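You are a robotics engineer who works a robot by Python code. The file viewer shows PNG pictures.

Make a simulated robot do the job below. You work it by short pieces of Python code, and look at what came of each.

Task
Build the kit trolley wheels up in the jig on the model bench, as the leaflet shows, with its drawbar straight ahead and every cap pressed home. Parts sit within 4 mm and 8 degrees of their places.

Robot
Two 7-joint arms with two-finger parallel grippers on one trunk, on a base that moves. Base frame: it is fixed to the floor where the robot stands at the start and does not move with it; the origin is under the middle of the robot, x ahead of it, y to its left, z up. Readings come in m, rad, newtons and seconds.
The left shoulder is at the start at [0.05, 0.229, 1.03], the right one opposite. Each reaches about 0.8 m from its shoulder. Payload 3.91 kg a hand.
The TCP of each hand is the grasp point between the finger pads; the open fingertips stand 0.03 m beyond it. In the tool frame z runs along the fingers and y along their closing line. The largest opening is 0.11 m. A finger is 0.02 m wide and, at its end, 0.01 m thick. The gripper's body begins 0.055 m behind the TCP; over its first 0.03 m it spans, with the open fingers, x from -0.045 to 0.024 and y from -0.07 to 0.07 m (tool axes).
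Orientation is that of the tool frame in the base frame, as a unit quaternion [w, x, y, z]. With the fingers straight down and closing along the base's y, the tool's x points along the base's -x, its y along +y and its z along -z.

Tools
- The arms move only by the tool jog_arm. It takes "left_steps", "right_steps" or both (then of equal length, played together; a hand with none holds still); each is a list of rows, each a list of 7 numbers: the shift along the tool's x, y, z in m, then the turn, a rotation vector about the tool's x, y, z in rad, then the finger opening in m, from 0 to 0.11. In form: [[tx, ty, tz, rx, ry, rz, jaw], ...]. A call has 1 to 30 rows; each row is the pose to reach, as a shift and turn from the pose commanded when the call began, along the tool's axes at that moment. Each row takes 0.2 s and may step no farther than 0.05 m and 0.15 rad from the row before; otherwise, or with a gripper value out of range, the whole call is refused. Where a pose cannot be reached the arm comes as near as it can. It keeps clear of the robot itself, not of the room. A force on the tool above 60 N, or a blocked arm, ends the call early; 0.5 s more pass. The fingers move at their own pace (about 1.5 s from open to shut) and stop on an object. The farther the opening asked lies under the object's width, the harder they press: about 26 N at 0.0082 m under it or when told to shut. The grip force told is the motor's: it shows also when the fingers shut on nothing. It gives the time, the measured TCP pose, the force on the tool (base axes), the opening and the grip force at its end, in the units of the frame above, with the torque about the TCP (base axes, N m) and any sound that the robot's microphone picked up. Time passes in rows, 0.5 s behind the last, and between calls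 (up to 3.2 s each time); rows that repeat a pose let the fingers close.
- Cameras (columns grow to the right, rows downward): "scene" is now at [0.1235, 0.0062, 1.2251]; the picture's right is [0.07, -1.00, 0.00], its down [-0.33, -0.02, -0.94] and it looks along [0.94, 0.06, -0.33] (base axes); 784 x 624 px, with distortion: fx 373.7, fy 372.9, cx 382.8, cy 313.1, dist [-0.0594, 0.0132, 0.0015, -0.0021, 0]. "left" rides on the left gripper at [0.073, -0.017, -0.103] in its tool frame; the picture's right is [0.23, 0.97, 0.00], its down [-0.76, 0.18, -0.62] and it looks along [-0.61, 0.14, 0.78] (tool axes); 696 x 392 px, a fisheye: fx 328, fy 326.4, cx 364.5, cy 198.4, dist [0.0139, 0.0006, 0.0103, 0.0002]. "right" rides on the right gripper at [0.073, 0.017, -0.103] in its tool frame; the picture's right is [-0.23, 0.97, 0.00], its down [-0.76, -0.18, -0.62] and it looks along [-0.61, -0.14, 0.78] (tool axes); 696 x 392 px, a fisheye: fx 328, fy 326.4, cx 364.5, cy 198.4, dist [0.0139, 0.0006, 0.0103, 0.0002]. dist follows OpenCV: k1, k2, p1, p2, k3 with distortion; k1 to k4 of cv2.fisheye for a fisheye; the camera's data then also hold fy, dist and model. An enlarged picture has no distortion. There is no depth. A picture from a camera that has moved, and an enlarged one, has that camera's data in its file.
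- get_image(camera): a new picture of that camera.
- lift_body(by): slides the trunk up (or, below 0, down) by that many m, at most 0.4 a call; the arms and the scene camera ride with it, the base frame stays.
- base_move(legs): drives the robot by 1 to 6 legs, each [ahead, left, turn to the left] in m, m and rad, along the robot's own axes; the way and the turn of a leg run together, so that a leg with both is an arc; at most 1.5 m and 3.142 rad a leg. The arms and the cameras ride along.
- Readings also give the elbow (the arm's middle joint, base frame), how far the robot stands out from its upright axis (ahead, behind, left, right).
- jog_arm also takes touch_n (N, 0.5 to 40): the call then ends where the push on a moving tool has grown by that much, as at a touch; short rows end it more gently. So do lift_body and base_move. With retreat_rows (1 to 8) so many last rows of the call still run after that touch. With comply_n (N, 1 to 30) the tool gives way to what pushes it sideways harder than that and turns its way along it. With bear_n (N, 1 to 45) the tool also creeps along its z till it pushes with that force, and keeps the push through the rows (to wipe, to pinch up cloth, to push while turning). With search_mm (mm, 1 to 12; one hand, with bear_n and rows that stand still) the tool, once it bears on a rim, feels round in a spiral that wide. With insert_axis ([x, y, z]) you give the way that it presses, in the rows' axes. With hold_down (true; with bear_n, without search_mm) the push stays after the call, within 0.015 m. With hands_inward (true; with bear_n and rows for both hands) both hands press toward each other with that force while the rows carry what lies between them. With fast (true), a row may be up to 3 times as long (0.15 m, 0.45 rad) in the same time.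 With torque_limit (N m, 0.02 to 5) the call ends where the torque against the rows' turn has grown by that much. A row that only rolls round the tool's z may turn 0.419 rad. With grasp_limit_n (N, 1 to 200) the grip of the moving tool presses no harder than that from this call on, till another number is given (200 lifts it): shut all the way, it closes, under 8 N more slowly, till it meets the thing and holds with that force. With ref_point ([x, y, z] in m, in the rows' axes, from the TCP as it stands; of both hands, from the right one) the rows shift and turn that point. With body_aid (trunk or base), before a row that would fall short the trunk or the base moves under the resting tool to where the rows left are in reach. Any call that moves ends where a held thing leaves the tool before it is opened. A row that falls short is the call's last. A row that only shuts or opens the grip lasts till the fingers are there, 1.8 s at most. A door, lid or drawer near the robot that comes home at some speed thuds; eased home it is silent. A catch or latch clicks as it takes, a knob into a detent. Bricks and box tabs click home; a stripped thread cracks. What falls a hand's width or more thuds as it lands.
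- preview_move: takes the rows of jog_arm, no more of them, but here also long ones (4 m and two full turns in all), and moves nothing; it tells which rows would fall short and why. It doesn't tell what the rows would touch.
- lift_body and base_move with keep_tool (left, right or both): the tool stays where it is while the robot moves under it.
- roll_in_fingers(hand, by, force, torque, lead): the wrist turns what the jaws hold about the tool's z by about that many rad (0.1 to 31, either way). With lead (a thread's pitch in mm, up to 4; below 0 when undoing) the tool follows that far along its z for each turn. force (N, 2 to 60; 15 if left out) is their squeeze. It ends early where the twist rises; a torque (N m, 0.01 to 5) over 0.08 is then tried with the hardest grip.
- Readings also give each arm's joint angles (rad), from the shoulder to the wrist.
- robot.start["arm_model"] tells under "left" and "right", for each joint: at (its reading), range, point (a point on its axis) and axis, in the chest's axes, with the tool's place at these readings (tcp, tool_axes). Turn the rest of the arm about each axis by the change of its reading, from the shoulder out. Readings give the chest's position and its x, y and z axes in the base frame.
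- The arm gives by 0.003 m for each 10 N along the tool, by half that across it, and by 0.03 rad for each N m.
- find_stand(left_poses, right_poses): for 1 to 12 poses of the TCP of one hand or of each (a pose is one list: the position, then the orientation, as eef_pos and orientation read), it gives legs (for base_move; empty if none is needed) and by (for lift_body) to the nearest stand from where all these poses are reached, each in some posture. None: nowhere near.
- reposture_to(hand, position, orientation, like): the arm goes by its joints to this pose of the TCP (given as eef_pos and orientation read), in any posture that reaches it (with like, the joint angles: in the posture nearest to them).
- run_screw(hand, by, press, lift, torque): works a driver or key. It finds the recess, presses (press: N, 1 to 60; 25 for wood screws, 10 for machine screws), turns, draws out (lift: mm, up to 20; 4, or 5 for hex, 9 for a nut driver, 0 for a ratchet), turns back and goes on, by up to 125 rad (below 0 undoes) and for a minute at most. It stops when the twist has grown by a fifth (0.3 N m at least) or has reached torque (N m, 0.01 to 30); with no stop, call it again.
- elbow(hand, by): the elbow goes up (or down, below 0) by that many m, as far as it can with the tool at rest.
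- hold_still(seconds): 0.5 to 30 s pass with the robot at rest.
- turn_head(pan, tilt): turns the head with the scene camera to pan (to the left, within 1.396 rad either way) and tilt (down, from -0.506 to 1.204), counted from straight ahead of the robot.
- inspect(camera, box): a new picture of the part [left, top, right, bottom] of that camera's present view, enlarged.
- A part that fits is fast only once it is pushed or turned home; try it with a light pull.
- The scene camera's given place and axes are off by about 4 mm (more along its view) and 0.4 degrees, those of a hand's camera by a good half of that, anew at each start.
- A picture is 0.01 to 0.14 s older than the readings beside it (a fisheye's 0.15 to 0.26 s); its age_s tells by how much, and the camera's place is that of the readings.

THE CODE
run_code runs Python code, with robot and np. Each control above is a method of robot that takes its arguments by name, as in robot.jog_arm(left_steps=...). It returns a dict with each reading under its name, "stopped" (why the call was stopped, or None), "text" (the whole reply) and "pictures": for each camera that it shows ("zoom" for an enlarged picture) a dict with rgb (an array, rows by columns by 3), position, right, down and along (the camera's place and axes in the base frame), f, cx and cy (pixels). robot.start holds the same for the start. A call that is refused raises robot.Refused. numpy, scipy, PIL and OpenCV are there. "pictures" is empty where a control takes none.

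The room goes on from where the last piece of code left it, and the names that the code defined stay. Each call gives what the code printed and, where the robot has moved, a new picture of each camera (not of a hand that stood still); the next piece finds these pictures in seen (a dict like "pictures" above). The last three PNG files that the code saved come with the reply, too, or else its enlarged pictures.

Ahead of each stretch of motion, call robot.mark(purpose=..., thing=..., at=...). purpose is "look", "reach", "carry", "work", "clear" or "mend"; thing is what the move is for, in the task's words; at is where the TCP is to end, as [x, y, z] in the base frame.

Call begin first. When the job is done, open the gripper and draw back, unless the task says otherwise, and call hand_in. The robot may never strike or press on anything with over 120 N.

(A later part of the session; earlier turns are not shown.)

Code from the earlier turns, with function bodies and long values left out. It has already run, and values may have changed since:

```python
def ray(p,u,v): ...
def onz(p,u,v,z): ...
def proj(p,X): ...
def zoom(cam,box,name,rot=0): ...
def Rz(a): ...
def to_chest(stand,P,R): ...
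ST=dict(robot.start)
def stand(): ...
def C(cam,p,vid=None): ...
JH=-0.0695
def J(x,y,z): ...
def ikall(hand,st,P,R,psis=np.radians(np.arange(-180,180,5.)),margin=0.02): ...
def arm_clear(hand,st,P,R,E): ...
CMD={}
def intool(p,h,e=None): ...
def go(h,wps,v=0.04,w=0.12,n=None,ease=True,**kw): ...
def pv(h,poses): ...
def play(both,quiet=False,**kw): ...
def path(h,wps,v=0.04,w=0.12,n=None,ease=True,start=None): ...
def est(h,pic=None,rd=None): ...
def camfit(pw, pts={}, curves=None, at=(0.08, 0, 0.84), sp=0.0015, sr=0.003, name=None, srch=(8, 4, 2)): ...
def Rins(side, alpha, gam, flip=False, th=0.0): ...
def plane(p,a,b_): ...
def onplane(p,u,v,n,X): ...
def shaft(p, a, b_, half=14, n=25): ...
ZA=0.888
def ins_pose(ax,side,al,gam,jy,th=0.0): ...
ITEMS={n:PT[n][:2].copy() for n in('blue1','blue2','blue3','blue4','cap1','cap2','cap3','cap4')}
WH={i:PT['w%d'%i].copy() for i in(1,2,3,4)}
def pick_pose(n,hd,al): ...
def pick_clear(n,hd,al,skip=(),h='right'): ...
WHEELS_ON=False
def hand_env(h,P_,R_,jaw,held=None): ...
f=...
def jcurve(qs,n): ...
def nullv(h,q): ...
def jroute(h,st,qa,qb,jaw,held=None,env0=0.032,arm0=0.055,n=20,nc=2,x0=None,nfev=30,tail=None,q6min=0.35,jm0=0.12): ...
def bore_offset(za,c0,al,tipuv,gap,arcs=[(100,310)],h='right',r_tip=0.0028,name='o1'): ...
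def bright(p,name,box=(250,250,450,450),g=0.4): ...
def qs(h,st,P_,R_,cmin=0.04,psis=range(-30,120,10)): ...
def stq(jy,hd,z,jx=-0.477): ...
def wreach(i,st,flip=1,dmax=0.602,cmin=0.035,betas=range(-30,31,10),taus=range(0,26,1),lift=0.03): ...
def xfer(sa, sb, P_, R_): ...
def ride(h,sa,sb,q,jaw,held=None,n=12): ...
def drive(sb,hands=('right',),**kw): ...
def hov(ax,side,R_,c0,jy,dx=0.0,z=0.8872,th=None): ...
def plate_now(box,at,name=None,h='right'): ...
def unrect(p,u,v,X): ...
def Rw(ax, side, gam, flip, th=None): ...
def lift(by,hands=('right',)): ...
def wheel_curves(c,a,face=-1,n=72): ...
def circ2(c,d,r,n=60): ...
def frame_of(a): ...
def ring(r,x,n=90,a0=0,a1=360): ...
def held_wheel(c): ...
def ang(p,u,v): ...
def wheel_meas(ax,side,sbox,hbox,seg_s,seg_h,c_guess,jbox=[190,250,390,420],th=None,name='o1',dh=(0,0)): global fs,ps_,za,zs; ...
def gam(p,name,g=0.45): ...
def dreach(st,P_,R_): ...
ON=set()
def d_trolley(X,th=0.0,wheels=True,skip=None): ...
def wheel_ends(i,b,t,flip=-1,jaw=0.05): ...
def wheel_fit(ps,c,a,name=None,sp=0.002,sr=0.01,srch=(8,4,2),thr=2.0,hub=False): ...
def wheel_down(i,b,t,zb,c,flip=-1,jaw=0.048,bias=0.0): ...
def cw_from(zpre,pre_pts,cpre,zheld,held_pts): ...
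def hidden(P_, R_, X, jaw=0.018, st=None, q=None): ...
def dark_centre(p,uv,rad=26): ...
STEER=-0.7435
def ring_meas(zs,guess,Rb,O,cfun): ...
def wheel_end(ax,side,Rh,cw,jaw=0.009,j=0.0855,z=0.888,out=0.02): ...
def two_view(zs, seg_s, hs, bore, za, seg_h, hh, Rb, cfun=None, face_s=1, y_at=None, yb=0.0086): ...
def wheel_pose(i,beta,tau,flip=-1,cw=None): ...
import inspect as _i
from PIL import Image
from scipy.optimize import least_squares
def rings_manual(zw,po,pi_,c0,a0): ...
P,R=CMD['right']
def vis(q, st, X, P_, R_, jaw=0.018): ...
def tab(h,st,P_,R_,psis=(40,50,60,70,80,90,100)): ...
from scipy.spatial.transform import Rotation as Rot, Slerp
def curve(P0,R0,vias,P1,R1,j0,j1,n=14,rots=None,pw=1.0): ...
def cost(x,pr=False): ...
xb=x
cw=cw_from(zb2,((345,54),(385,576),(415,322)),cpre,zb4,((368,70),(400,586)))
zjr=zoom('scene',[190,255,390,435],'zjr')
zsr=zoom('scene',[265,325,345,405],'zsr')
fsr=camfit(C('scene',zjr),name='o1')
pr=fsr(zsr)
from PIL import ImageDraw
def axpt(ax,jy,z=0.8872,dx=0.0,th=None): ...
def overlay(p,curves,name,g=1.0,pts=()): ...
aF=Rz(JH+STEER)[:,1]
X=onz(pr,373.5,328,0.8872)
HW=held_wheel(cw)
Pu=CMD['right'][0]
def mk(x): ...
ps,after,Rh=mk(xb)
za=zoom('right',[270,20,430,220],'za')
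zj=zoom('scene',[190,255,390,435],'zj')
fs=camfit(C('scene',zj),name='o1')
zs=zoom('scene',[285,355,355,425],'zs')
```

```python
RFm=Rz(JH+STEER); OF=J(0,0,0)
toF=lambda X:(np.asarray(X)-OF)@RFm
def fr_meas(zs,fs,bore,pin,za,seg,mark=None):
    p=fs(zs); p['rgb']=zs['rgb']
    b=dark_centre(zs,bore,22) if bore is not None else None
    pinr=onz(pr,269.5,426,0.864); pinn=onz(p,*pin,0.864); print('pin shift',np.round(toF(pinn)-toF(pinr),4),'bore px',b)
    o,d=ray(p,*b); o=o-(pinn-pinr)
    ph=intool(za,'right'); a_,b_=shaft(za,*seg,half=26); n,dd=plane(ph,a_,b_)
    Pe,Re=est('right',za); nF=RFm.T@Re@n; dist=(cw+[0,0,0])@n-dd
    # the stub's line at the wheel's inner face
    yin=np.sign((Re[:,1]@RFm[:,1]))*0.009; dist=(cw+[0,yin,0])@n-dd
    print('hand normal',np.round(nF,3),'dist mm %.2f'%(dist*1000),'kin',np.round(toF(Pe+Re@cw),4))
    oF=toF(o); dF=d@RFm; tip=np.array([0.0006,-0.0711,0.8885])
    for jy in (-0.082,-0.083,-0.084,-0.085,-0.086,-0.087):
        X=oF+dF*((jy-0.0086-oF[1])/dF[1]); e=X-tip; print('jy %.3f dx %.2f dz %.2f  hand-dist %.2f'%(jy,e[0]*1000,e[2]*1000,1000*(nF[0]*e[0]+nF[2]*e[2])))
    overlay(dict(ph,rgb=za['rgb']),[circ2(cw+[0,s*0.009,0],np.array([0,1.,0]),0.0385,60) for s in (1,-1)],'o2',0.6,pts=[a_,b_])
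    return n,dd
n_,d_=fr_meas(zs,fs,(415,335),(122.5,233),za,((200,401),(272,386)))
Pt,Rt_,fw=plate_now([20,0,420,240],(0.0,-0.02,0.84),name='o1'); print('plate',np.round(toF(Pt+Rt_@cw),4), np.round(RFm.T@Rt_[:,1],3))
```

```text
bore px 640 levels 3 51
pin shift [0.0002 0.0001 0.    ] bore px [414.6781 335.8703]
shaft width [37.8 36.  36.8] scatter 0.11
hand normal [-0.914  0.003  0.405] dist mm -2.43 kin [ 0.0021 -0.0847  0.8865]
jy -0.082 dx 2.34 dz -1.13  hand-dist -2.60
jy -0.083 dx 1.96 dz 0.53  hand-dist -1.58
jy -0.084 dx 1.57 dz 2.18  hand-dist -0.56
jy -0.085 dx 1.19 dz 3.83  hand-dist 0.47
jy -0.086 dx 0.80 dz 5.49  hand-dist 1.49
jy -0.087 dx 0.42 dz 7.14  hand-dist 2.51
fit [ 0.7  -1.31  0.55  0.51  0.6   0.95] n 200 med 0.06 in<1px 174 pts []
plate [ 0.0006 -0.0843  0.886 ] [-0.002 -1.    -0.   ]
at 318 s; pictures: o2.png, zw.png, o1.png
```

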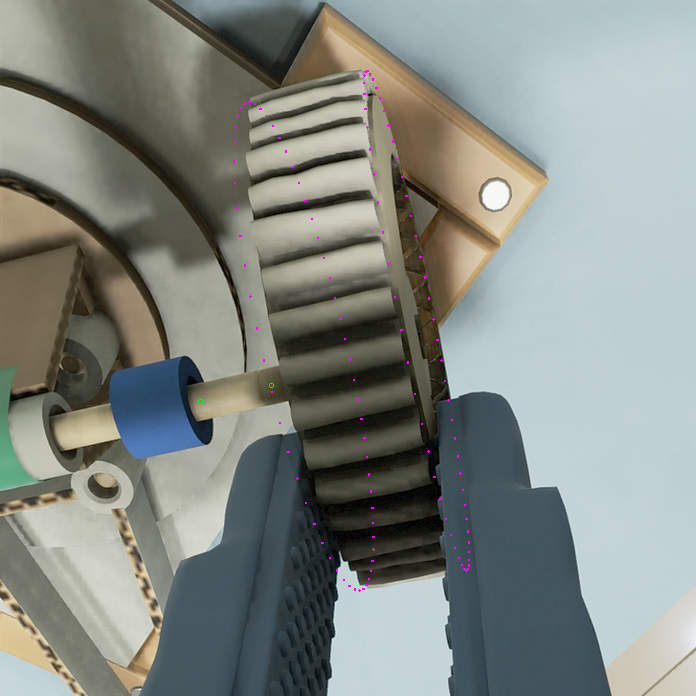

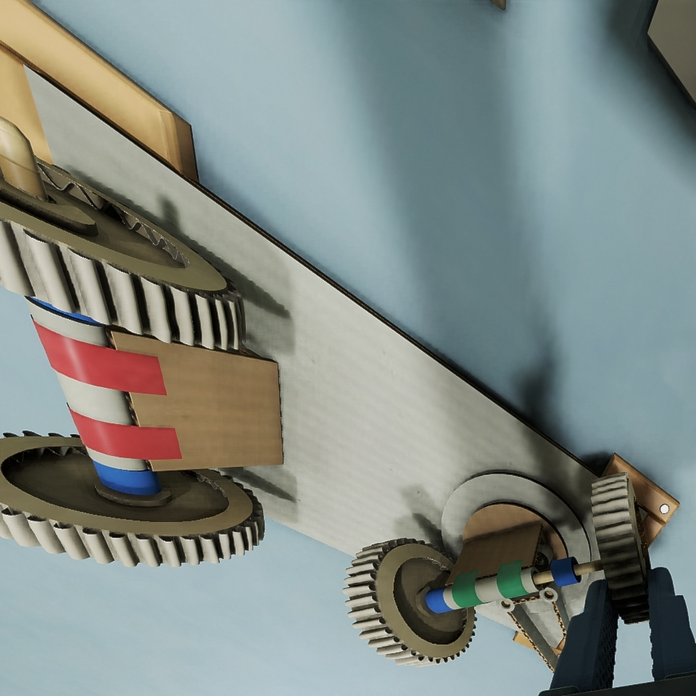

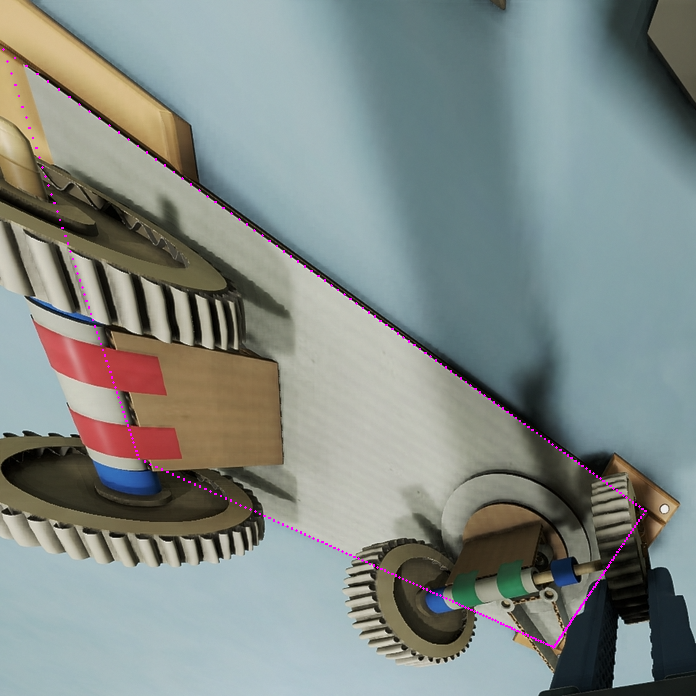

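```python
zc=zoom('right',[290,85,390,160],'zc'); ph=intool(zc,'right')
def ringpts(y,r,c=cw): return circ2(np.array([c[0],y,c[2]]),np.array([0,1.,0]),r,240)
overlay(dict(ph,rgb=zc['rgb']),[ringpts(0.009,0.0352),ringpts(0.009,0.027),ringpts(0.0086,0.0035),ringpts(-0.009,0.0352)],'o2',0.5)
zt=zoom('scene',[295,360,335,400],'zt') if False else None
im=Image.fromarray(zsr['rgb']).crop((340,290,510,480)).resize((850,950),Image.LANCZOS); im.save('crop.png')
```

```text
at 318 s; pictures: zc.png, o2.png, crop.png
```

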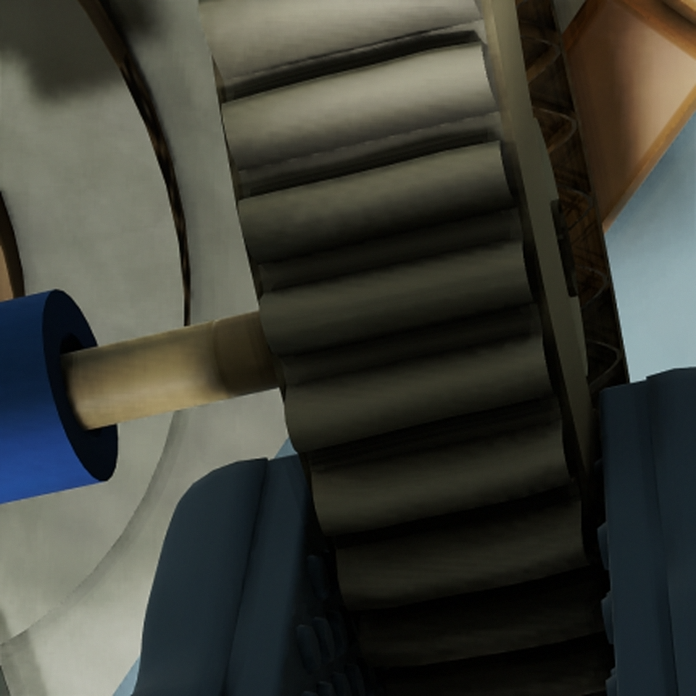

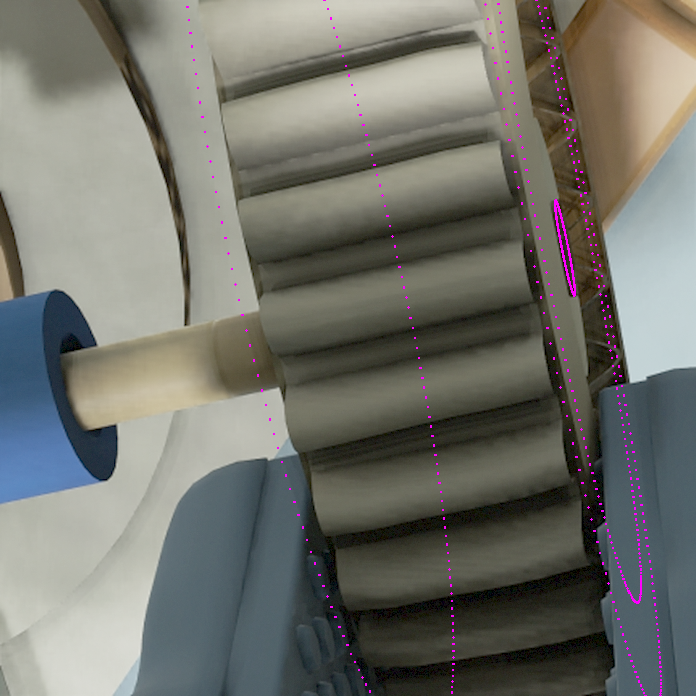

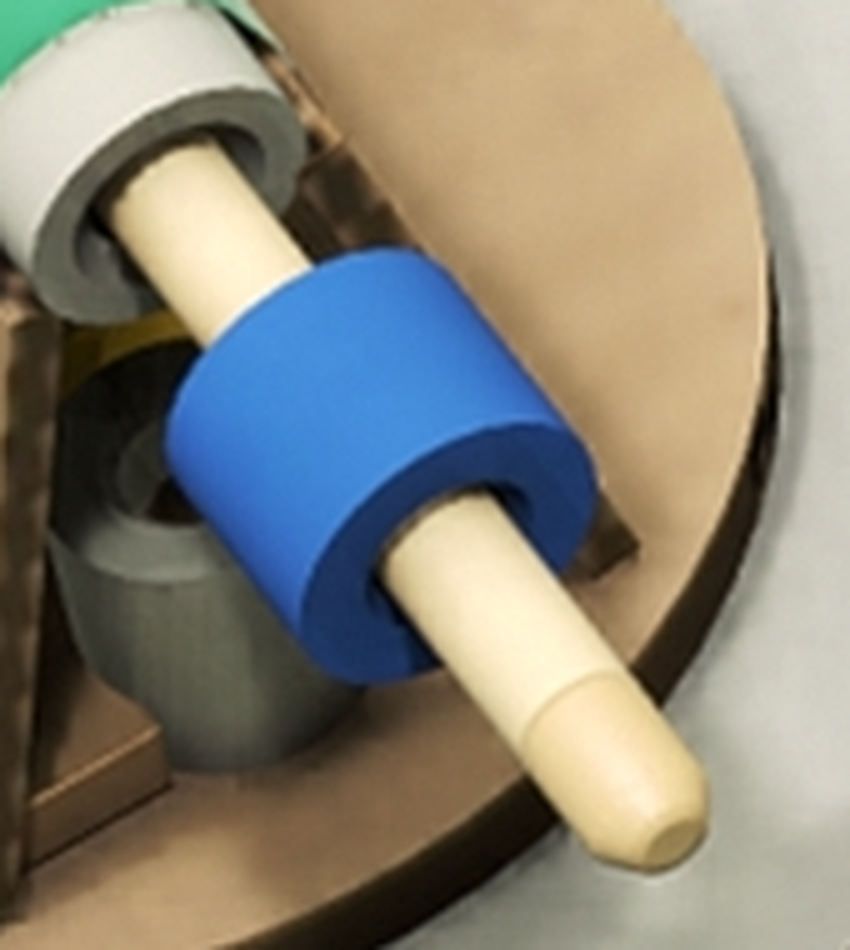

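```python
def fr2(zs,fs,bore,pin,zc,feats):
    p=fs(zs); p['rgb']=zs['rgb']; b=dark_centre(zs,bore,22)
    pinr=onz(pr,269.5,426,0.864); pinn=onz(p,*pin,0.864); o,d=ray(p,*b); oF=toF(o-(pinn-pinr)); dF=d@RFm
    ph=intool(zc,'right'); Pe,Re=est('right',zc); los=cw-ph['position']; los[1]=0; los/=np.linalg.norm(los)
    for nm,hp,sp,z in feats:
        Xh=onplane(ph,*hp,los,cw); dy=0.0086-Xh[1]; Xs=toF(onz(pr,*sp,z)); X=oF+dF*((Xs[1]-dy-oF[1])/dF[1])
        hv=RFm.T@Re@(cw-Xh); lF=RFm.T@Re@los
        print(nm,'at',np.round(Xs,4),'dy %.4f'%dy,'head: wheel-stub',np.round((X-Xs)[[0,2]]*1000,2),'wheel jy %.4f'%(X[1]+0.0086),' hand across',np.round(hv[[0,2]]*1000,2),'los',np.round(lF,2))
fr2(zs,fs,(415,335),(122.5,233),zc,[('ring',(226.5,357),(454.7,431.6),0.8883),('spacer',(79,386),(429.6,400.4),0.8875)])
print(toF(onz(pr,474.6,458.6,0.8885)))
```

```text
bore px 640 levels 3 51
ring at [ 0.0009 -0.0632  0.8883] dy 0.0273 head: wheel-stub [ 2.09 -1.09] wheel jy -0.0819  hand across [ 2.21 -0.95] los [-0.39  0.   -0.92]
spacer at [ 0.0008 -0.0522  0.8875] dy 0.0393 head: wheel-stub [1.82 1.23] wheel jy -0.0828  hand across [ 1.96 -0.85] los [-0.39  0.   -0.92]
[ 0.0008 -0.0721  0.8885]
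at 318 s; pictures: none, as the robot has not moved
```

```python
P,R=CMD['right']; Pn=P+RFm@[-0.0019,0.0,0.0013]
robot.mark(purpose='carry',thing='last wheel',at=[float(v) for v in Pn])
r=go('right',[(Pn,R,0.009)],n=2)
zj=zoom('scene',[190,255,390,435],'zj'); fs=camfit(C('scene',zj))
zs=zoom('scene',[285,355,355,425],'zs'); zc=zoom('right',[290,85,390,160],'zc'); gam(zc,'o2') if False else overlay(dict(intool(zc,'right'),rgb=zc['rgb']),[ringpts(0.0086,0.0035)],'o2',0.5)
```

```text
right P=[ 0.9037 -0.0919  0.9435] w=0.0178 g=23.8 F=[0.5, 0.2, -0.8] T=[0.0, 0.01, 0.0] q=[ 1.02  1.21 -1.47  2.06 -1.94  1.28  2.81] psi=87 armclr=0.033 zc=1.286 cmd=[ 0.9038 -0.0903  0.9437] dP=[-0.1 -1.6 -0.2] dR=[-0.     0.001 -0.002]
fit [-2.22 -1.18  3.44  0.94 -4.91 -0.42] n 190 med 0.08 in<1px 168 pts []
at 319 s; pictures: scene, left, zs.png, zc.png, o2.png
```

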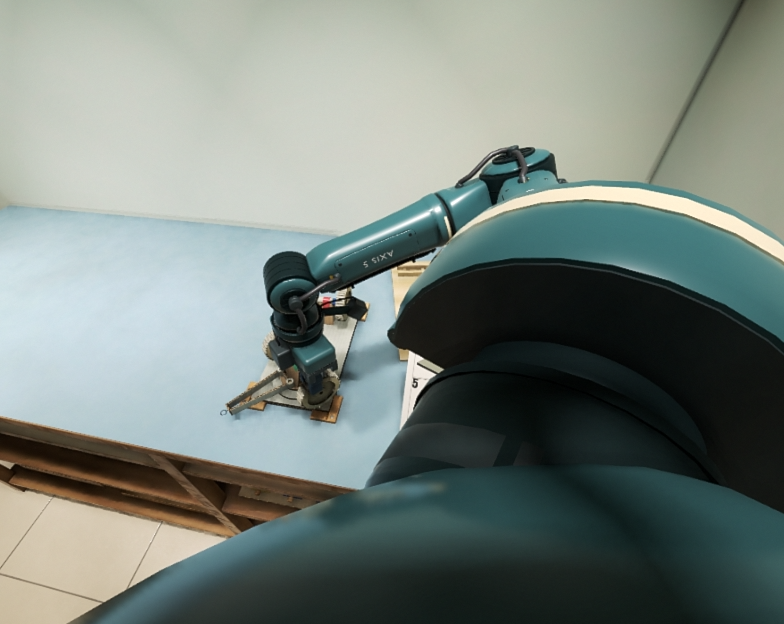

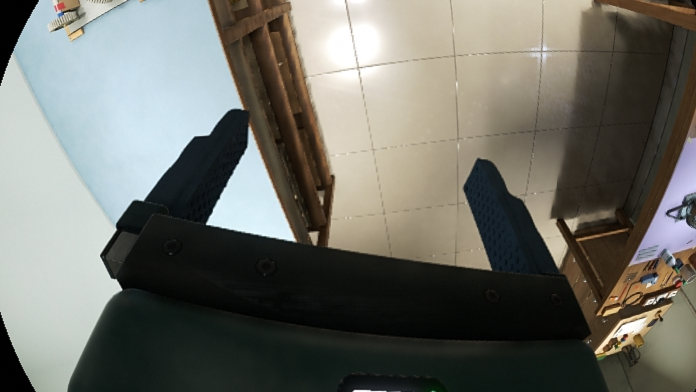

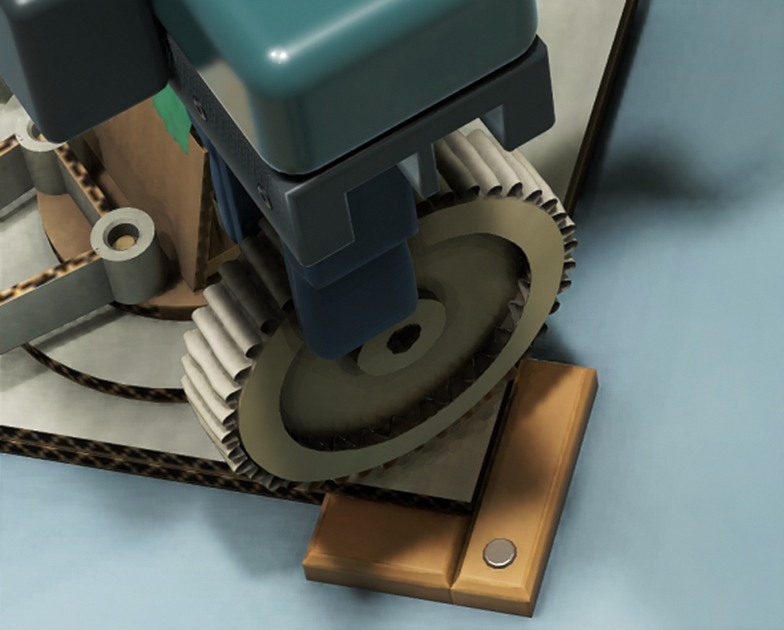

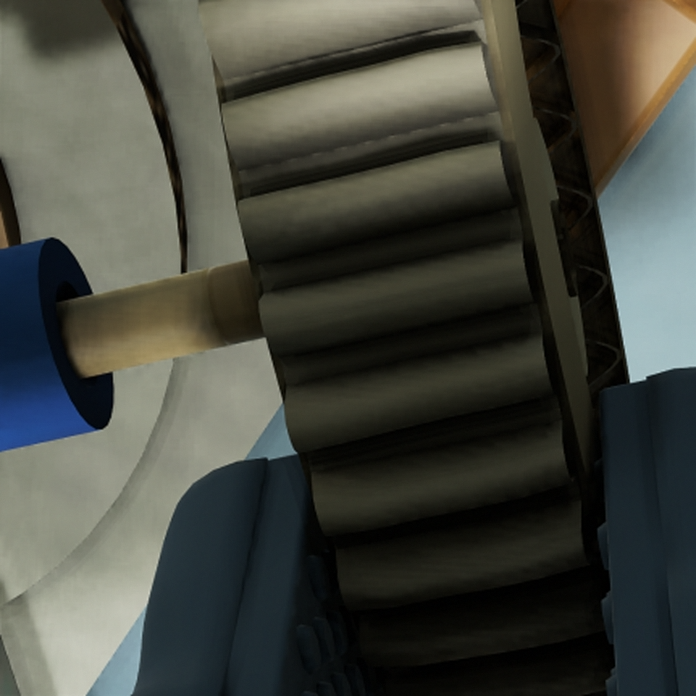

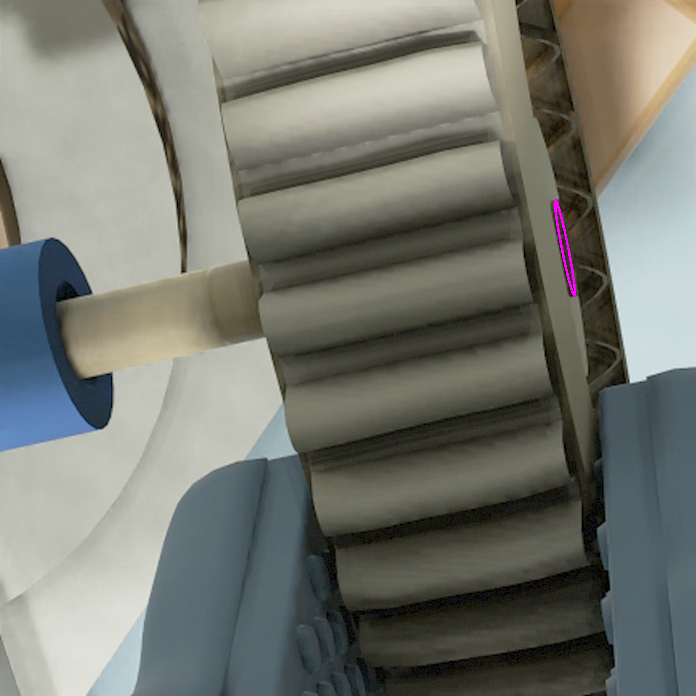

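```python
fr2(zs,fs,(403,338),(122.5,233),zc,[('ring',(219,305.5),(454.7,431.6),0.8883),('spacer',(76,333),(429.6,400.4),0.8875)])
```

```text
bore px 642 levels 4 48
ring at [ 0.0009 -0.0632  0.8883] dy 0.0269 head: wheel-stub [-0.07 -0.36] wheel jy -0.0815  hand across [-1.34  0.57] los [-0.39  0.   -0.92]
spacer at [ 0.0008 -0.0522  0.8875] dy 0.0384 head: wheel-stub [-0.16  1.2 ] wheel jy -0.0820  hand across [-1.65  0.7 ] los [-0.39  0.   -0.92]
at 319 s; pictures: none, as the robot has not moved
```

```python
def fr3(zs,fs,bore,pin,zc,hp,sp=(454.7,431.6),z=0.8883):
    p=fs(zs); pinr=onz(pr,269.5,426,0.864); pinn=onz(p,*pin,0.864); sh=pinn-pinr
    ph=intool(zc,'right'); Pe,Re=est('right',zc); Xs=onz(pr,*sp,z)
    def res(e):
        B=Xs+RFm@e   # bore mouth
        r1=(proj(p,B+sh)[0]-bore)/6.7
        Xt=cw+[0,0.0086,0]-Re.T@RFm@e; r2=(proj(ph,Xt)[0]-hp)/13.5
        return np.r_[r1,r2]
    o=least_squares(res,[0,-0.027,0],x_scale=1e-3); print('wheel-ring',np.round(o.x*1000,2),'res mm',np.round(o.fun,2),'kin',np.round(toF(Pe+Re@cw),4), np.round(RFm.T@Re[:,1],4)); return o.x
b=dark_centre(zs,(403,338),22); print(b)
e=fr3(zs,fs,b,(122.5,233),zc,(218.5,306))
zs2=zoom('scene',[285,355,355,425],'zs2'); zc2=zoom('right',[290,85,390,160],'zc2')
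print(np.abs(zs2['rgb'].astype(int)-zs['rgb']).mean(),np.abs(zc2['rgb'].astype(int)-zc['rgb']).mean(),dark_centre(zs2,(403,338),22))
Pt,Rt_,fw=plate_now([130,0,420,240],(0.0,-0.02,0.84),name='o1'); print('plate',np.round(toF(Pt+Rt_@cw),4), np.round(RFm.T@Rt_[:,1],3))
```

```text
bore px 642 levels 4 48
[403.5125 338.0701]
wheel-ring [ -0.7  -27.52   1.57] res mm [-0.35 -0.22 -0.23  0.25] kin [ 0.0002 -0.0853  0.8891] [-0.0013 -1.      0.0004]
bore px 644 levels 4 49
0.8304651225569593 0.808637617254591 [403.5233 338.0357]
fit [-1.34 -0.12 -2.51 -1.19  1.11  0.64] n 84 med 0.28 in<1px 63 pts []
plate [ 0.001  -0.0843  0.8915] [-0.002 -1.    -0.001]
at 319 s; pictures: zc2.png, zw.png, o1.png
```

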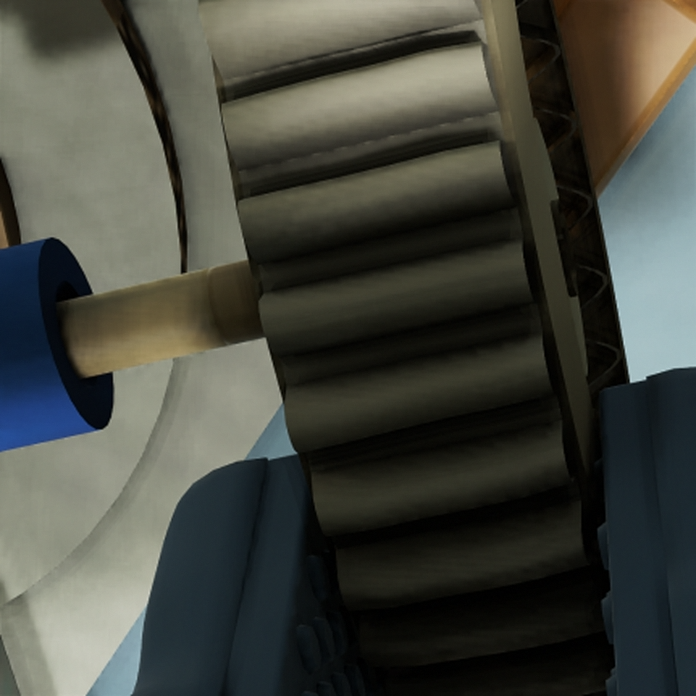

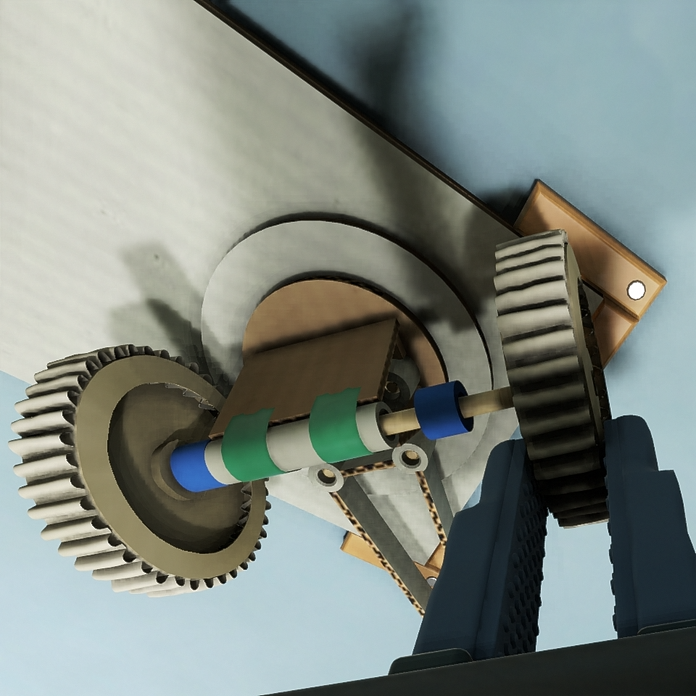

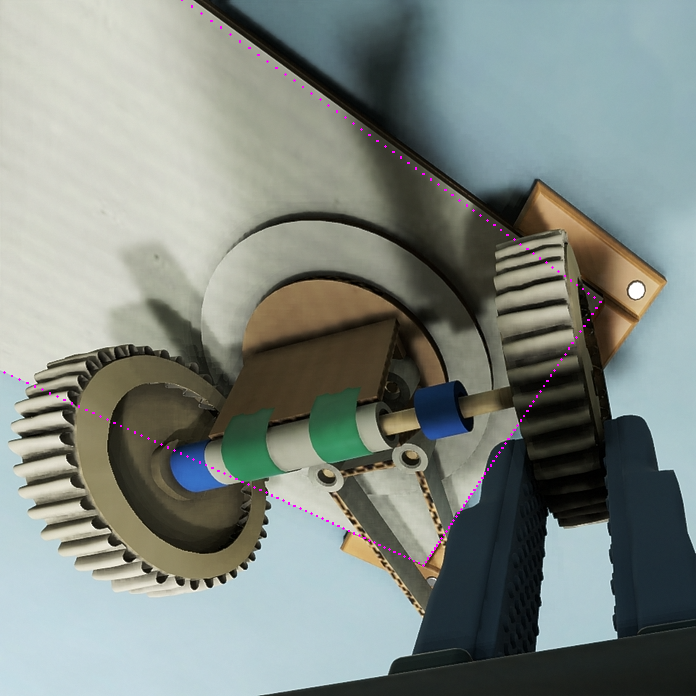

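```python
P,R=CMD['right']; P1=P+RFm@[0.0004,0.0,-0.0006]; P2=P1+RFm@[0,0.007,0]
robot.mark(purpose='carry',thing='last wheel',at=[float(v) for v in P2])
r=go('right',[(P1+RFm@[0,0.0005,0],R,0.009,0.0012),(P2,R,0.009,0.0015)])
zs=zoom('scene',[285,355,355,425],'zs'); zc=zoom('right',[230,70,390,190],'zc')
```

```text
right P=[ 0.9091 -0.0889  0.9416] w=0.0178 g=24.1 F=[-0.4, 0.5, 0.6] T=[-0.01, -0.01, 0.03] q=[ 1.02  1.2  -1.46  2.04 -1.93  1.28  2.79] psi=87 armclr=0.031 zc=1.286 cmd=[ 0.9092 -0.0858  0.9431] dP=[-0.1 -3.1 -1.5] dR=[0.    0.001 0.001]
at 321 s; pictures: scene, right, zs.png, zc.png
```

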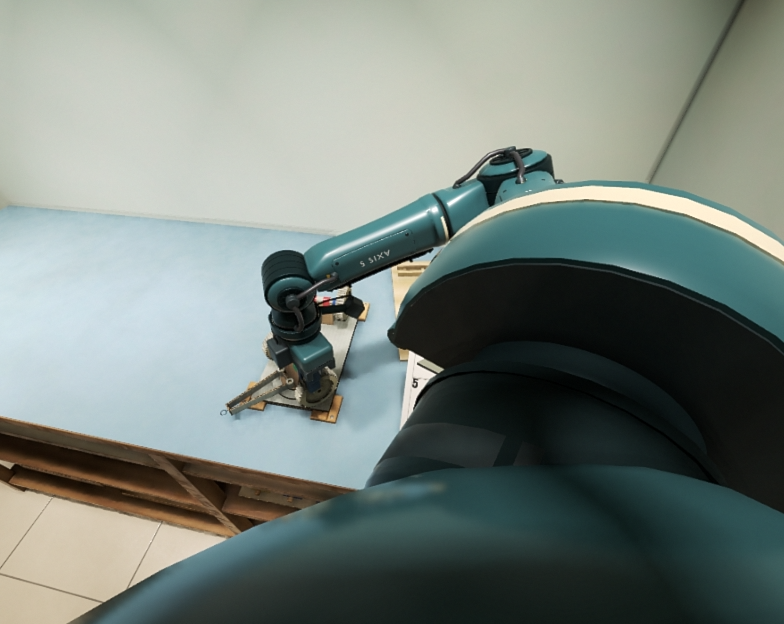

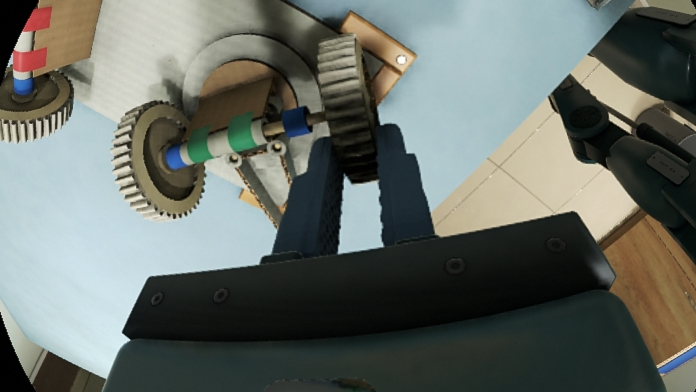

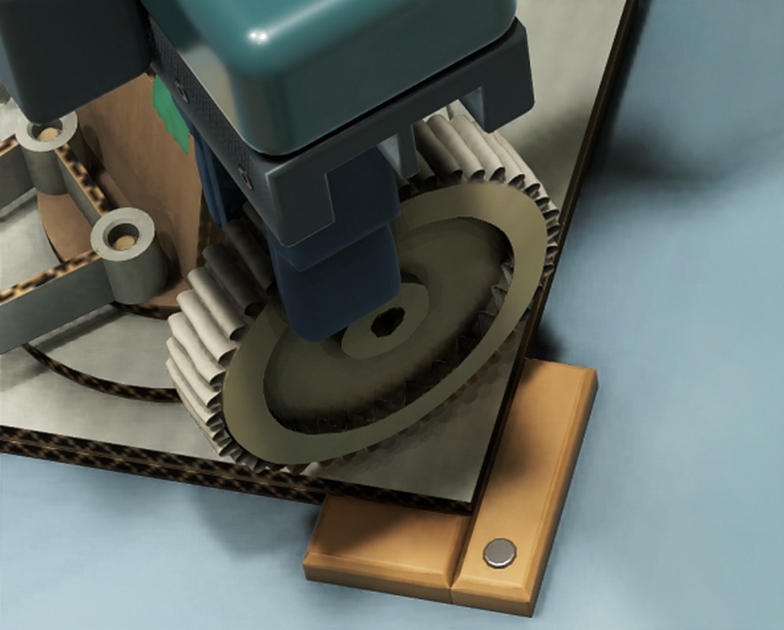

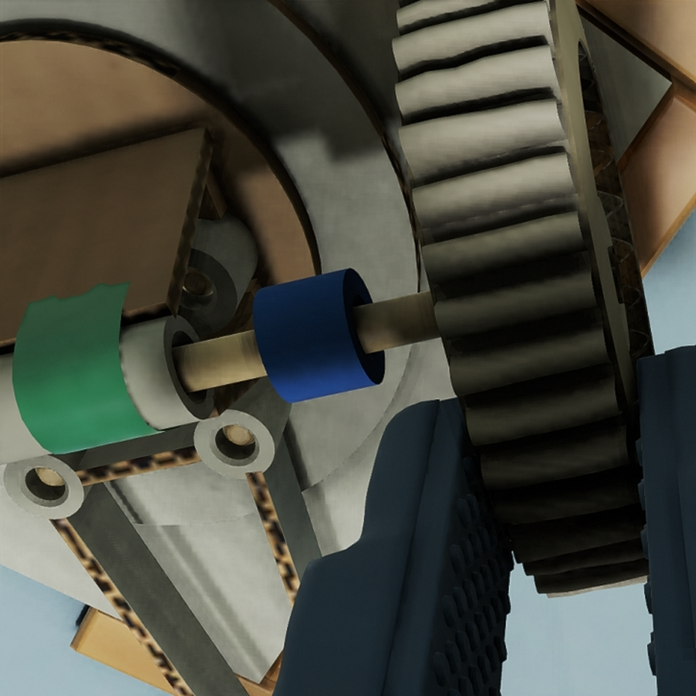

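```python
ph=intool(zc,'right'); los=cw-ph['position']; los[1]=0; los/=np.linalg.norm(los)
for nm,uv in (('tube',(191,367)),('spacer out',(365.5,326))): print(nm,onplane(ph,*uv,los,cw)-cw)
yt=onplane(ph,191,367,los,cw)[1]; adv=(-0.0086-yt)-0.012-0.0008; print('advance',adv)
P,R=CMD['right']; P2=P+RFm@[0,adv,-0.0005]
robot.mark(purpose='carry',thing='last wheel',at=[float(v) for v in P2])
r=go('right',[(P2,R,0.009,0.003)],touch_n=6); print(r['stopped'])
zs=zoom('scene',[255,325,355,425],'zs'); zc=zoom('right',[230,70,390,190],'zc')
```

```text
tube [ 0.0003 -0.0491  0.0001]
spacer out [ 0.0006 -0.0247  0.0002]
advance 0.027724395517607893
right P=[ 0.929 -0.066  0.941] w=0.0178 g=23.2 F=[-0.2, 0.1, 0.2] T=[0.01, -0.01, 0.0] q=[ 1.04  1.16 -1.44  1.93 -1.89  1.29  2.71] psi=87 armclr=0.038 zc=1.286 cmd=[ 0.9293 -0.0667  0.9426] dP=[-0.3  0.7 -1.6] dR=[-0.002  0.002 -0.001]
None
at 323 s; pictures: scene, right, zs.png, zc.png
```

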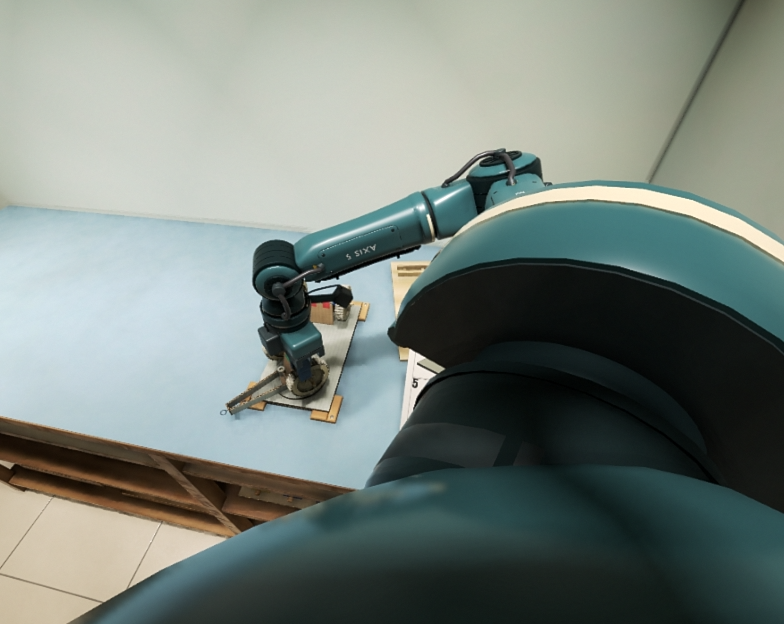

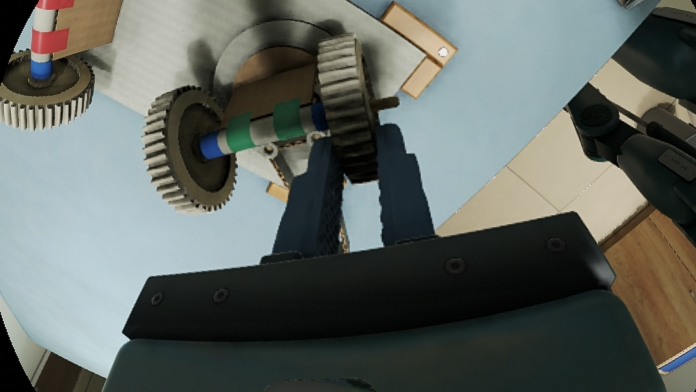

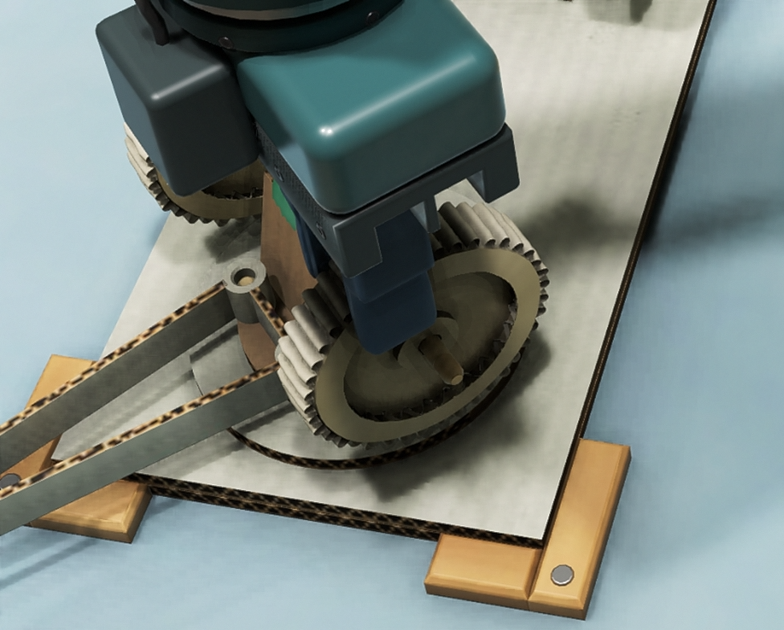

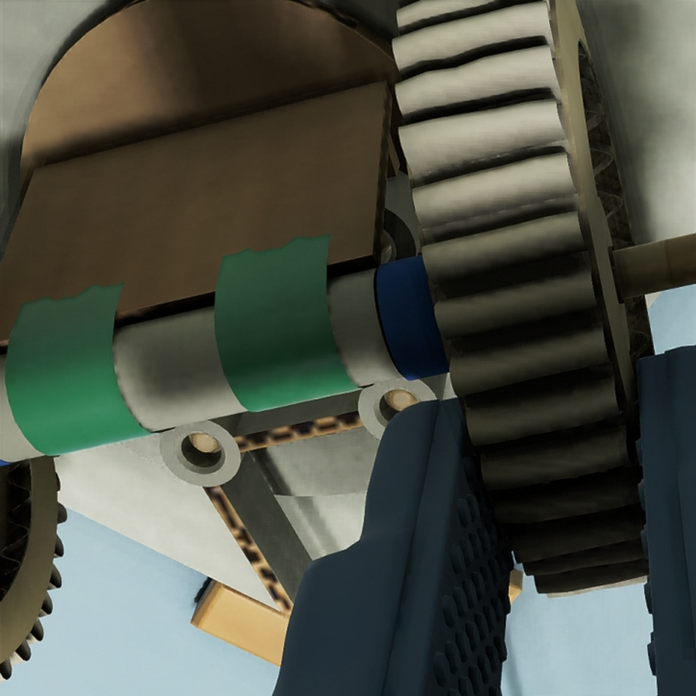

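```python
ON.add(('F',-1)); WH.pop(4,None)
print(ITEMS,WHEELS_ON,ZA,ST['left_joint angles'],ST['left_eef_pos'],ST['stands out'],ST['trunk travel left (down, up)'])
print(np.round(to_chest(stand(),*est('left'))[0],3),np.round(to_chest(stand(),*est('left'))[1],2))
```

```text
{'cap1': array([ 1.153 , -0.2358]), 'cap2': array([ 1.1368, -0.2818]), 'cap3': array([ 1.1247, -0.3499]), 'cap4': array([ 1.1844, -0.5407])} False 0.888 [2.292, 0.564, -1.777, 1.206, 2.08, -1.958, 0.681] [0.4971, 0.2513, 1.3949] [0.529, 0.295, 0.446, 0.57] [-0.506, -0.003]
[0.481 0.22  0.109] [[-1.  0. -0.]
 [ 0.  1. -0.]
 [ 0. -0. -1.]]
at 323 s; pictures: none, as the robot has not moved
```

```python
WHEELS_ON=True
AL=np.radians(40)
def feas(h,st,P_,R_,psis=range(20,125,15),mg=0.2):
    Q,E,PS,d=ikall(h,st,np.array(P_),R_,psis=np.radians(list(psis)),margin=mg)
    if d>0.592 or not len(Q): return None
    cl=np.array([arm_clear(h,st,np.array(P_),R_,e) for e in E]); m=(cl>0.045)&(np.abs(Q[:,5])>0.4)
    if not m.any(): return None
    return d,sorted(set(np.degrees(PS[m]).round().astype(int).tolist()))
for n in ('cap1','cap2','cap3'):
    print(n,[(hd,np.round(1000*np.array(pick_clear(n,np.radians(hd),AL,h='left'))).astype(int).tolist(),round(1000*hand_env('left',*pick_pose(n,np.radians(hd),AL),0.026))) for hd in range(-100,1,15)])
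for n in ('cap3','cap4'):
    print(n,[(hd,np.round(1000*np.array(pick_clear(n,np.radians(hd),AL))).astype(int).tolist()) for hd in range(-90,121,15)])
def back_pose(gam,lean,roll,jy=-0.0715-0.0):
    # closed fingers behind the rear right cap; gam leans the wrist toward the robot, lean outward
    R_=Rins(-1,np.pi/2-lean,gam)@Rz(roll); return axpt('R',jy-0.010)-R_@[0,0,0.021],R_
for hd in (-0.3,-0.15,0,0.15,0.3):
  for jy in (-0.16,-0.1,-0.04,0.02):
    for z in (1.12,1.18,1.24):
        s_=stq(jy,hd,z,-0.477); o={}
        o['c1']=[a for a in (-85,-70,-55,-40) if feas('left',s_,*pick_pose('cap1',np.radians(a),AL))]
        o['c2']=[a for a in (-85,-70,-55,-40) if feas('left',s_,*pick_pose('cap2',np.radians(a),AL))]
        o['FL']=[g for g in (0,15,30,45) if feas('left',s_,*ins_pose('F',1,AL,np.radians(g),0.085,STEER))]
        o['RL']=[g for g in (0,15,30,45) if feas('left',s_,*ins_pose('R',1,AL,np.radians(g),0.085))]
        o['FR']=[g for g in (0,15,30,45) if feas('right',s_,*ins_pose('F',-1,AL,np.radians(g),0.085,STEER))]
        o['RR']=[g for g in (15,30,45,55) if feas('right',s_,*back_pose(np.radians(g),0,0))]
        if sum(bool(v) for v in o.values())>=5: print(hd,jy,z,o)
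```

```text
cap1 [(-100, [23, 44, 3], -1), (-85, [20, 44, 6], -3), (-70, [15, 44, 0], -1), (-55, [13, 44, -8], -8), (-40, [14, 44, -2], -2), (-25, [17, 44, 20], -1), (-10, [17, 44, 4], -1)]
cap2 [(-100, [22, 40, 93], -1), (-85, [19, 42, 81], -1), (-70, [14, 44, 60], -1), (-55, [12, 44, 40], -1), (-40, [14, 44, 24], -1), (-25, [17, 44, -7], -7), (-10, [17, 44, -23], -23)]
cap3 [(-100, [40, 31, 82], -1), (-85, [36, 32, 62], -1), (-70, [31, 32, 41], -1), (-55, [28, 34, 19], -1), (-40, [28, 44, -6], -6), (-25, [32, 44, -22], -22), (-10, [38, 44, -29], -29)]
cap3 [(-90, [37, 32, 68]), (-75, [33, 33, 47]), (-60, [29, 32, 29]), (-45, [28, 43, 1]), (-30, [30, 44, -17]), (-15, [36, 44, -28]), (0, [37, 44, -29]), (15, [34, 35, -22]), (30, [33, 23, -6]), (45, [36, 22, 17]), (60, [41, 22, 40]), (75, [46, 23, 62]), (90, [44, 27, 82]), (105, [39, 24, 96]), (120, [35, 22, 97])]
cap4 [(-90, [0, 22, 97]), (-75, [0, 24, 97]), (-60, [-2, 24, 97]), (-45, [-1, 23, 76]), (-30, [1, 22, 58]), (-15, [2, 22, 47]), (0, [7, 22, 46]), (15, [5, 22, 53]), (30, [2, 22, 64]), (45, [0, 24, 37]), (60, [-3, 33, 18]), (75, [-1, 44, 7]), (90, [0, 44, 5]), (105, [0, 44, 12]), (120, [-2, 44, 27])]
-0.3 -0.16 1.12 {'c1': [-85, -70, -55, -40], 'c2': [-85, -70, -55], 'FL': [0, 15, 30, 45], 'RL': [0, 15, 30, 45], 'FR': [0, 15, 30, 45], 'RR': []}
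-0.3 -0.16 1.18 {'c1': [-85, -70, -55, -40], 'c2': [-85, -70, -55], 'FL': [0, 15, 30, 45], 'RL': [15, 30, 45], 'FR': [0, 15, 30, 45], 'RR': []}
-0.3 -0.16 1.24 {'c1': [-70, -55, -40], 'c2': [-70, -55], 'FL': [15, 30, 45], 'RL': [15, 30, 45], 'FR': [0, 15, 30, 45], 'RR': []}
-0.3 -0.1 1.12 {'c1': [-85, -70, -55, -40], 'c2': [-85, -70, -55], 'FL': [0, 15, 30, 45], 'RL': [0, 15, 30, 45], 'FR': [0, 15, 30, 45], 'RR': []}
-0.3 -0.1 1.18 {'c1': [-70, -55, -40], 'c2': [-70, -55], 'FL': [0, 15, 30, 45], 'RL': [0, 15, 30, 45], 'FR': [0, 15, 30, 45], 'RR': []}
-0.3 -0.1 1.24 {'c1': [-55, -40], 'c2': [-55], 'FL': [15, 30, 45], 'RL': [15, 30, 45], 'FR': [0, 15, 30, 45], 'RR': []}
-0.3 -0.04 1.12 {'c1': [-70, -55, -40], 'c2': [-70, -55], 'FL': [0, 15, 30, 45], 'RL': [0, 15, 30, 45], 'FR': [0, 15, 30, 45], 'RR': []}
-0.3 -0.04 1.18 {'c1': [-55, -40], 'c2': [-55], 'FL': [0, 15, 30, 45], 'RL': [0, 15, 30, 45], 'FR': [0, 15, 30, 45], 'RR': []}
-0.15 -0.16 1.12 {'c1': [-70, -55, -40], 'c2': [-70, -55], 'FL': [15, 30, 45], 'RL': [15, 30, 45], 'FR': [0, 15, 30, 45], 'RR': []}
-0.15 -0.16 1.18 {'c1': [-70, -55, -40], 'c2': [-70, -55], 'FL': [30, 45], 'RL': [15, 30, 45], 'FR': [0, 15, 30, 45], 'RR': []}
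-0.15 -0.1 1.12 {'c1': [-70, -55, -40], 'c2': [-55], 'FL': [15, 30, 45], 'RL': [0, 15, 30, 45], 'FR': [0, 15, 30, 45], 'RR': []}
-0.15 -0.1 1.18 {'c1': [-55, -40], 'c2': [-55], 'FL': [15, 30, 45], 'RL': [15, 30, 45], 'FR': [0, 15, 30, 45], 'RR': []}
0 -0.16 1.12 {'c1': [-55, -40], 'c2': [-55], 'FL': [45], 'RL': [30, 45], 'FR': [0, 15, 30, 45], 'RR': []}
at 323 s; pictures: none, as the robot has not moved
```

```python
def fe(h,s_,PR):
    f=feas(h,s_,*PR); return None if f is None else round(f[0],3)
for hd in (-0.3,-0.45,-0.6):
  for jy in (-0.28,-0.22,-0.16):
    for z in (1.14,1.2):
        s_=stq(jy,hd,z,-0.477); o={}
        o['c2']={a:f for a in (-85,-70,-55) if (f:=fe('left',s_,pick_pose('cap2',np.radians(a),AL)))}
        o['c3']={a:f for a in (-100,-85,-70) if (f:=fe('left',s_,pick_pose('cap3',np.radians(a),AL)))}
        o['FL']={g:f for g in (15,30,45) if (f:=fe('left',s_,ins_pose('F',1,AL,np.radians(g),0.085,STEER)))}
        o['FR']={g:f for g in (0,30) if (f:=fe('right',s_,ins_pose('F',-1,AL,np.radians(g),0.085,STEER)))}
        if sum(bool(v) for v in o.values())>=3: print(hd,jy,z,o)
print('G')
for hd in (-0.15,0,0.15,0.3):
  for jy in (0.0,0.07,0.14,0.21):
    for z in (1.08,1.16):
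        s_=stq(jy,hd,z,-0.477); o={}
        o['RL']={g:f for g in (15,30,45) if (f:=fe('left',s_,ins_pose('R',1,AL,np.radians(g),0.085)))}
        o['RR']={g:f for g in (15,30,45) if (f:=fe('right',s_,back_pose(np.radians(g),0,0)))}
        if sum(bool(v) for v in o.values())>=2: print(hd,jy,z,o)
```

```text
-0.3 -0.22 1.14 {'c2': {-85: np.float64(0.56), -70: np.float64(0.53), -55: np.float64(0.506)}, 'c3': {-85: np.float64(0.568), -70: np.float64(0.54)}, 'FL': {15: np.float64(0.58), 30: np.float64(0.571), 45: np.float64(0.567)}, 'FR': {0: np.float64(0.424), 30: np.float64(0.428)}}
-0.3 -0.22 1.2 {'c2': {-85: np.float64(0.578), -70: np.float64(0.549), -55: np.float64(0.525)}, 'c3': {-85: np.float64(0.586), -70: np.float64(0.559)}, 'FL': {30: np.float64(0.588), 45: np.float64(0.587)}, 'FR': {0: np.float64(0.445), 30: np.float64(0.45)}}
-0.3 -0.16 1.14 {'c2': {-85: np.float64(0.573), -70: np.float64(0.545), -55: np.float64(0.523)}, 'c3': {-85: np.float64(0.588), -70: np.float64(0.562)}, 'FL': {15: np.float64(0.561), 30: np.float64(0.548), 45: np.float64(0.542)}, 'FR': {0: np.float64(0.389), 30: np.float64(0.386)}}
-0.3 -0.16 1.2 {'c2': {-85: np.float64(0.59), -70: np.float64(0.563), -55: np.float64(0.542)}, 'c3': {-70: np.float64(0.579)}, 'FL': {15: np.float64(0.577), 30: np.float64(0.566), 45: np.float64(0.563)}, 'FR': {0: np.float64(0.412), 30: np.float64(0.411)}}
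-0.45 -0.28 1.14 {'c2': {-85: np.float64(0.524), -70: np.float64(0.492), -55: np.float64(0.465)}, 'c3': {-100: np.float64(0.556), -85: np.float64(0.523), -70: np.float64(0.493)}, 'FL': {30: np.float64(0.583), 45: np.float64(0.583)}, 'FR': {}}
-0.45 -0.22 1.14 {'c2': {-85: np.float64(0.529), -70: np.float64(0.498), -55: np.float64(0.474)}, 'c3': {-100: np.float64(0.568), -85: np.float64(0.535), -70: np.float64(0.507)}, 'FL': {15: np.float64(0.56), 30: np.float64(0.553), 45: np.float64(0.55)}, 'FR': {0: np.float64(0.448)}}
-0.45 -0.22 1.2 {'c2': {-85: np.float64(0.547), -70: np.float64(0.518), -55: np.float64(0.494)}, 'c3': {-100: np.float64(0.585), -85: np.float64(0.554), -70: np.float64(0.526)}, 'FL': {15: np.float64(0.576), 30: np.float64(0.57), 45: np.float64(0.571)}, 'FR': {0: np.float64(0.468)}}
-0.45 -0.16 1.14 {'c2': {-85: np.float64(0.54), -70: np.float64(0.511), -55: np.float64(0.49)}, 'c3': {-100: np.float64(0.585), -85: np.float64(0.554), -70: np.float64(0.528)}, 'FL': {15: np.float64(0.538), 30: np.float64(0.527), 45: np.float64(0.523)}, 'FR': {0: np.float64(0.416), 30: np.float64(0.408)}}
-0.45 -0.16 1.2 {'c2': {-85: np.float64(0.558), -70: np.float64(0.531), -55: np.float64(0.51)}, 'c3': {-85: np.float64(0.572), -70: np.float64(0.547)}, 'FL': {15: np.float64(0.554), 30: np.float64(0.546), 45: np.float64(0.544)}, 'FR': {0: np.float64(0.437), 30: np.float64(0.432)}}
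-0.6 -0.28 1.14 {'c2': {-85: np.float64(0.497), -70: np.float64(0.465), -55: np.float64(0.437)}, 'c3': {-100: np.float64(0.527), -85: np.float64(0.494), -70: np.float64(0.463)}, 'FL': {30: np.float64(0.574), 45: np.float64(0.576)}, 'FR': {}}
-0.6 -0.28 1.2 {'c2': {-85: np.float64(0.517), -70: np.float64(0.486), -55: np.float64(0.459)}, 'c3': {-100: np.float64(0.545), -85: np.float64(0.513), -70: np.float64(0.484)}, 'FL': {30: np.float64(0.591)}, 'FR': {}}
-0.6 -0.22 1.14 {'c2': {-85: np.float64(0.5), -70: np.float64(0.469), -55: np.float64(0.444)}, 'c3': {-100: np.float64(0.537), -85: np.float64(0.504), -70: np.float64(0.476)}, 'FL': {15: np.float64(0.546), 30: np.float64(0.54), 45: np.float64(0.54)}, 'FR': {}}
-0.6 -0.22 1.2 {'c2': {-85: np.float64(0.519), -70: np.float64(0.49), -55: np.float64(0.465)}, 'c3': {-100: np.float64(0.555), -85: np.float64(0.524), -70: np.float64(0.496)}, 'FL': {15: np.float64(0.563), 30: np.float64(0.559), 45: np.float64(0.56)}, 'FR': {}}
-0.6 -0.16 1.14 {'c2': {-85: np.float64(0.509), -70: np.float64(0.48), -55: np.float64(0.458)}, 'c3': {-100: np.float64(0.553), -85: np.float64(0.522), -70: np.float64(0.495)}, 'FL': {15: np.float64(0.521), 30: np.float64(0.512), 45: np.float64(0.509)}, 'FR': {0: np.float64(0.441)}}
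-0.6 -0.16 1.2 {'c2': {-85: np.float64(0.528), -70: np.float64(0.501), -55: np.float64(0.479)}, 'c3': {-100: np.float64(0.571), -85: np.float64(0.54), -70: np.float64(0.515)}, 'FL': {15: np.float64(0.538), 30: np.float64(0.531), 45: np.float64(0.531)}, 'FR': {0: np.float64(0.461)}}
G
-0.15 0.21 1.08 {'RL': {15: np.float64(0.566), 30: np.float64(0.538), 45: np.float64(0.516)}, 'RR': {15: np.float64(0.554)}}
-0.15 0.21 1.16 {'RL': {15: np.float64(0.581), 30: np.float64(0.555)}, 'RR': {15: np.float64(0.558)}}
at 323 s; pictures: none, as the robot has not moved
```

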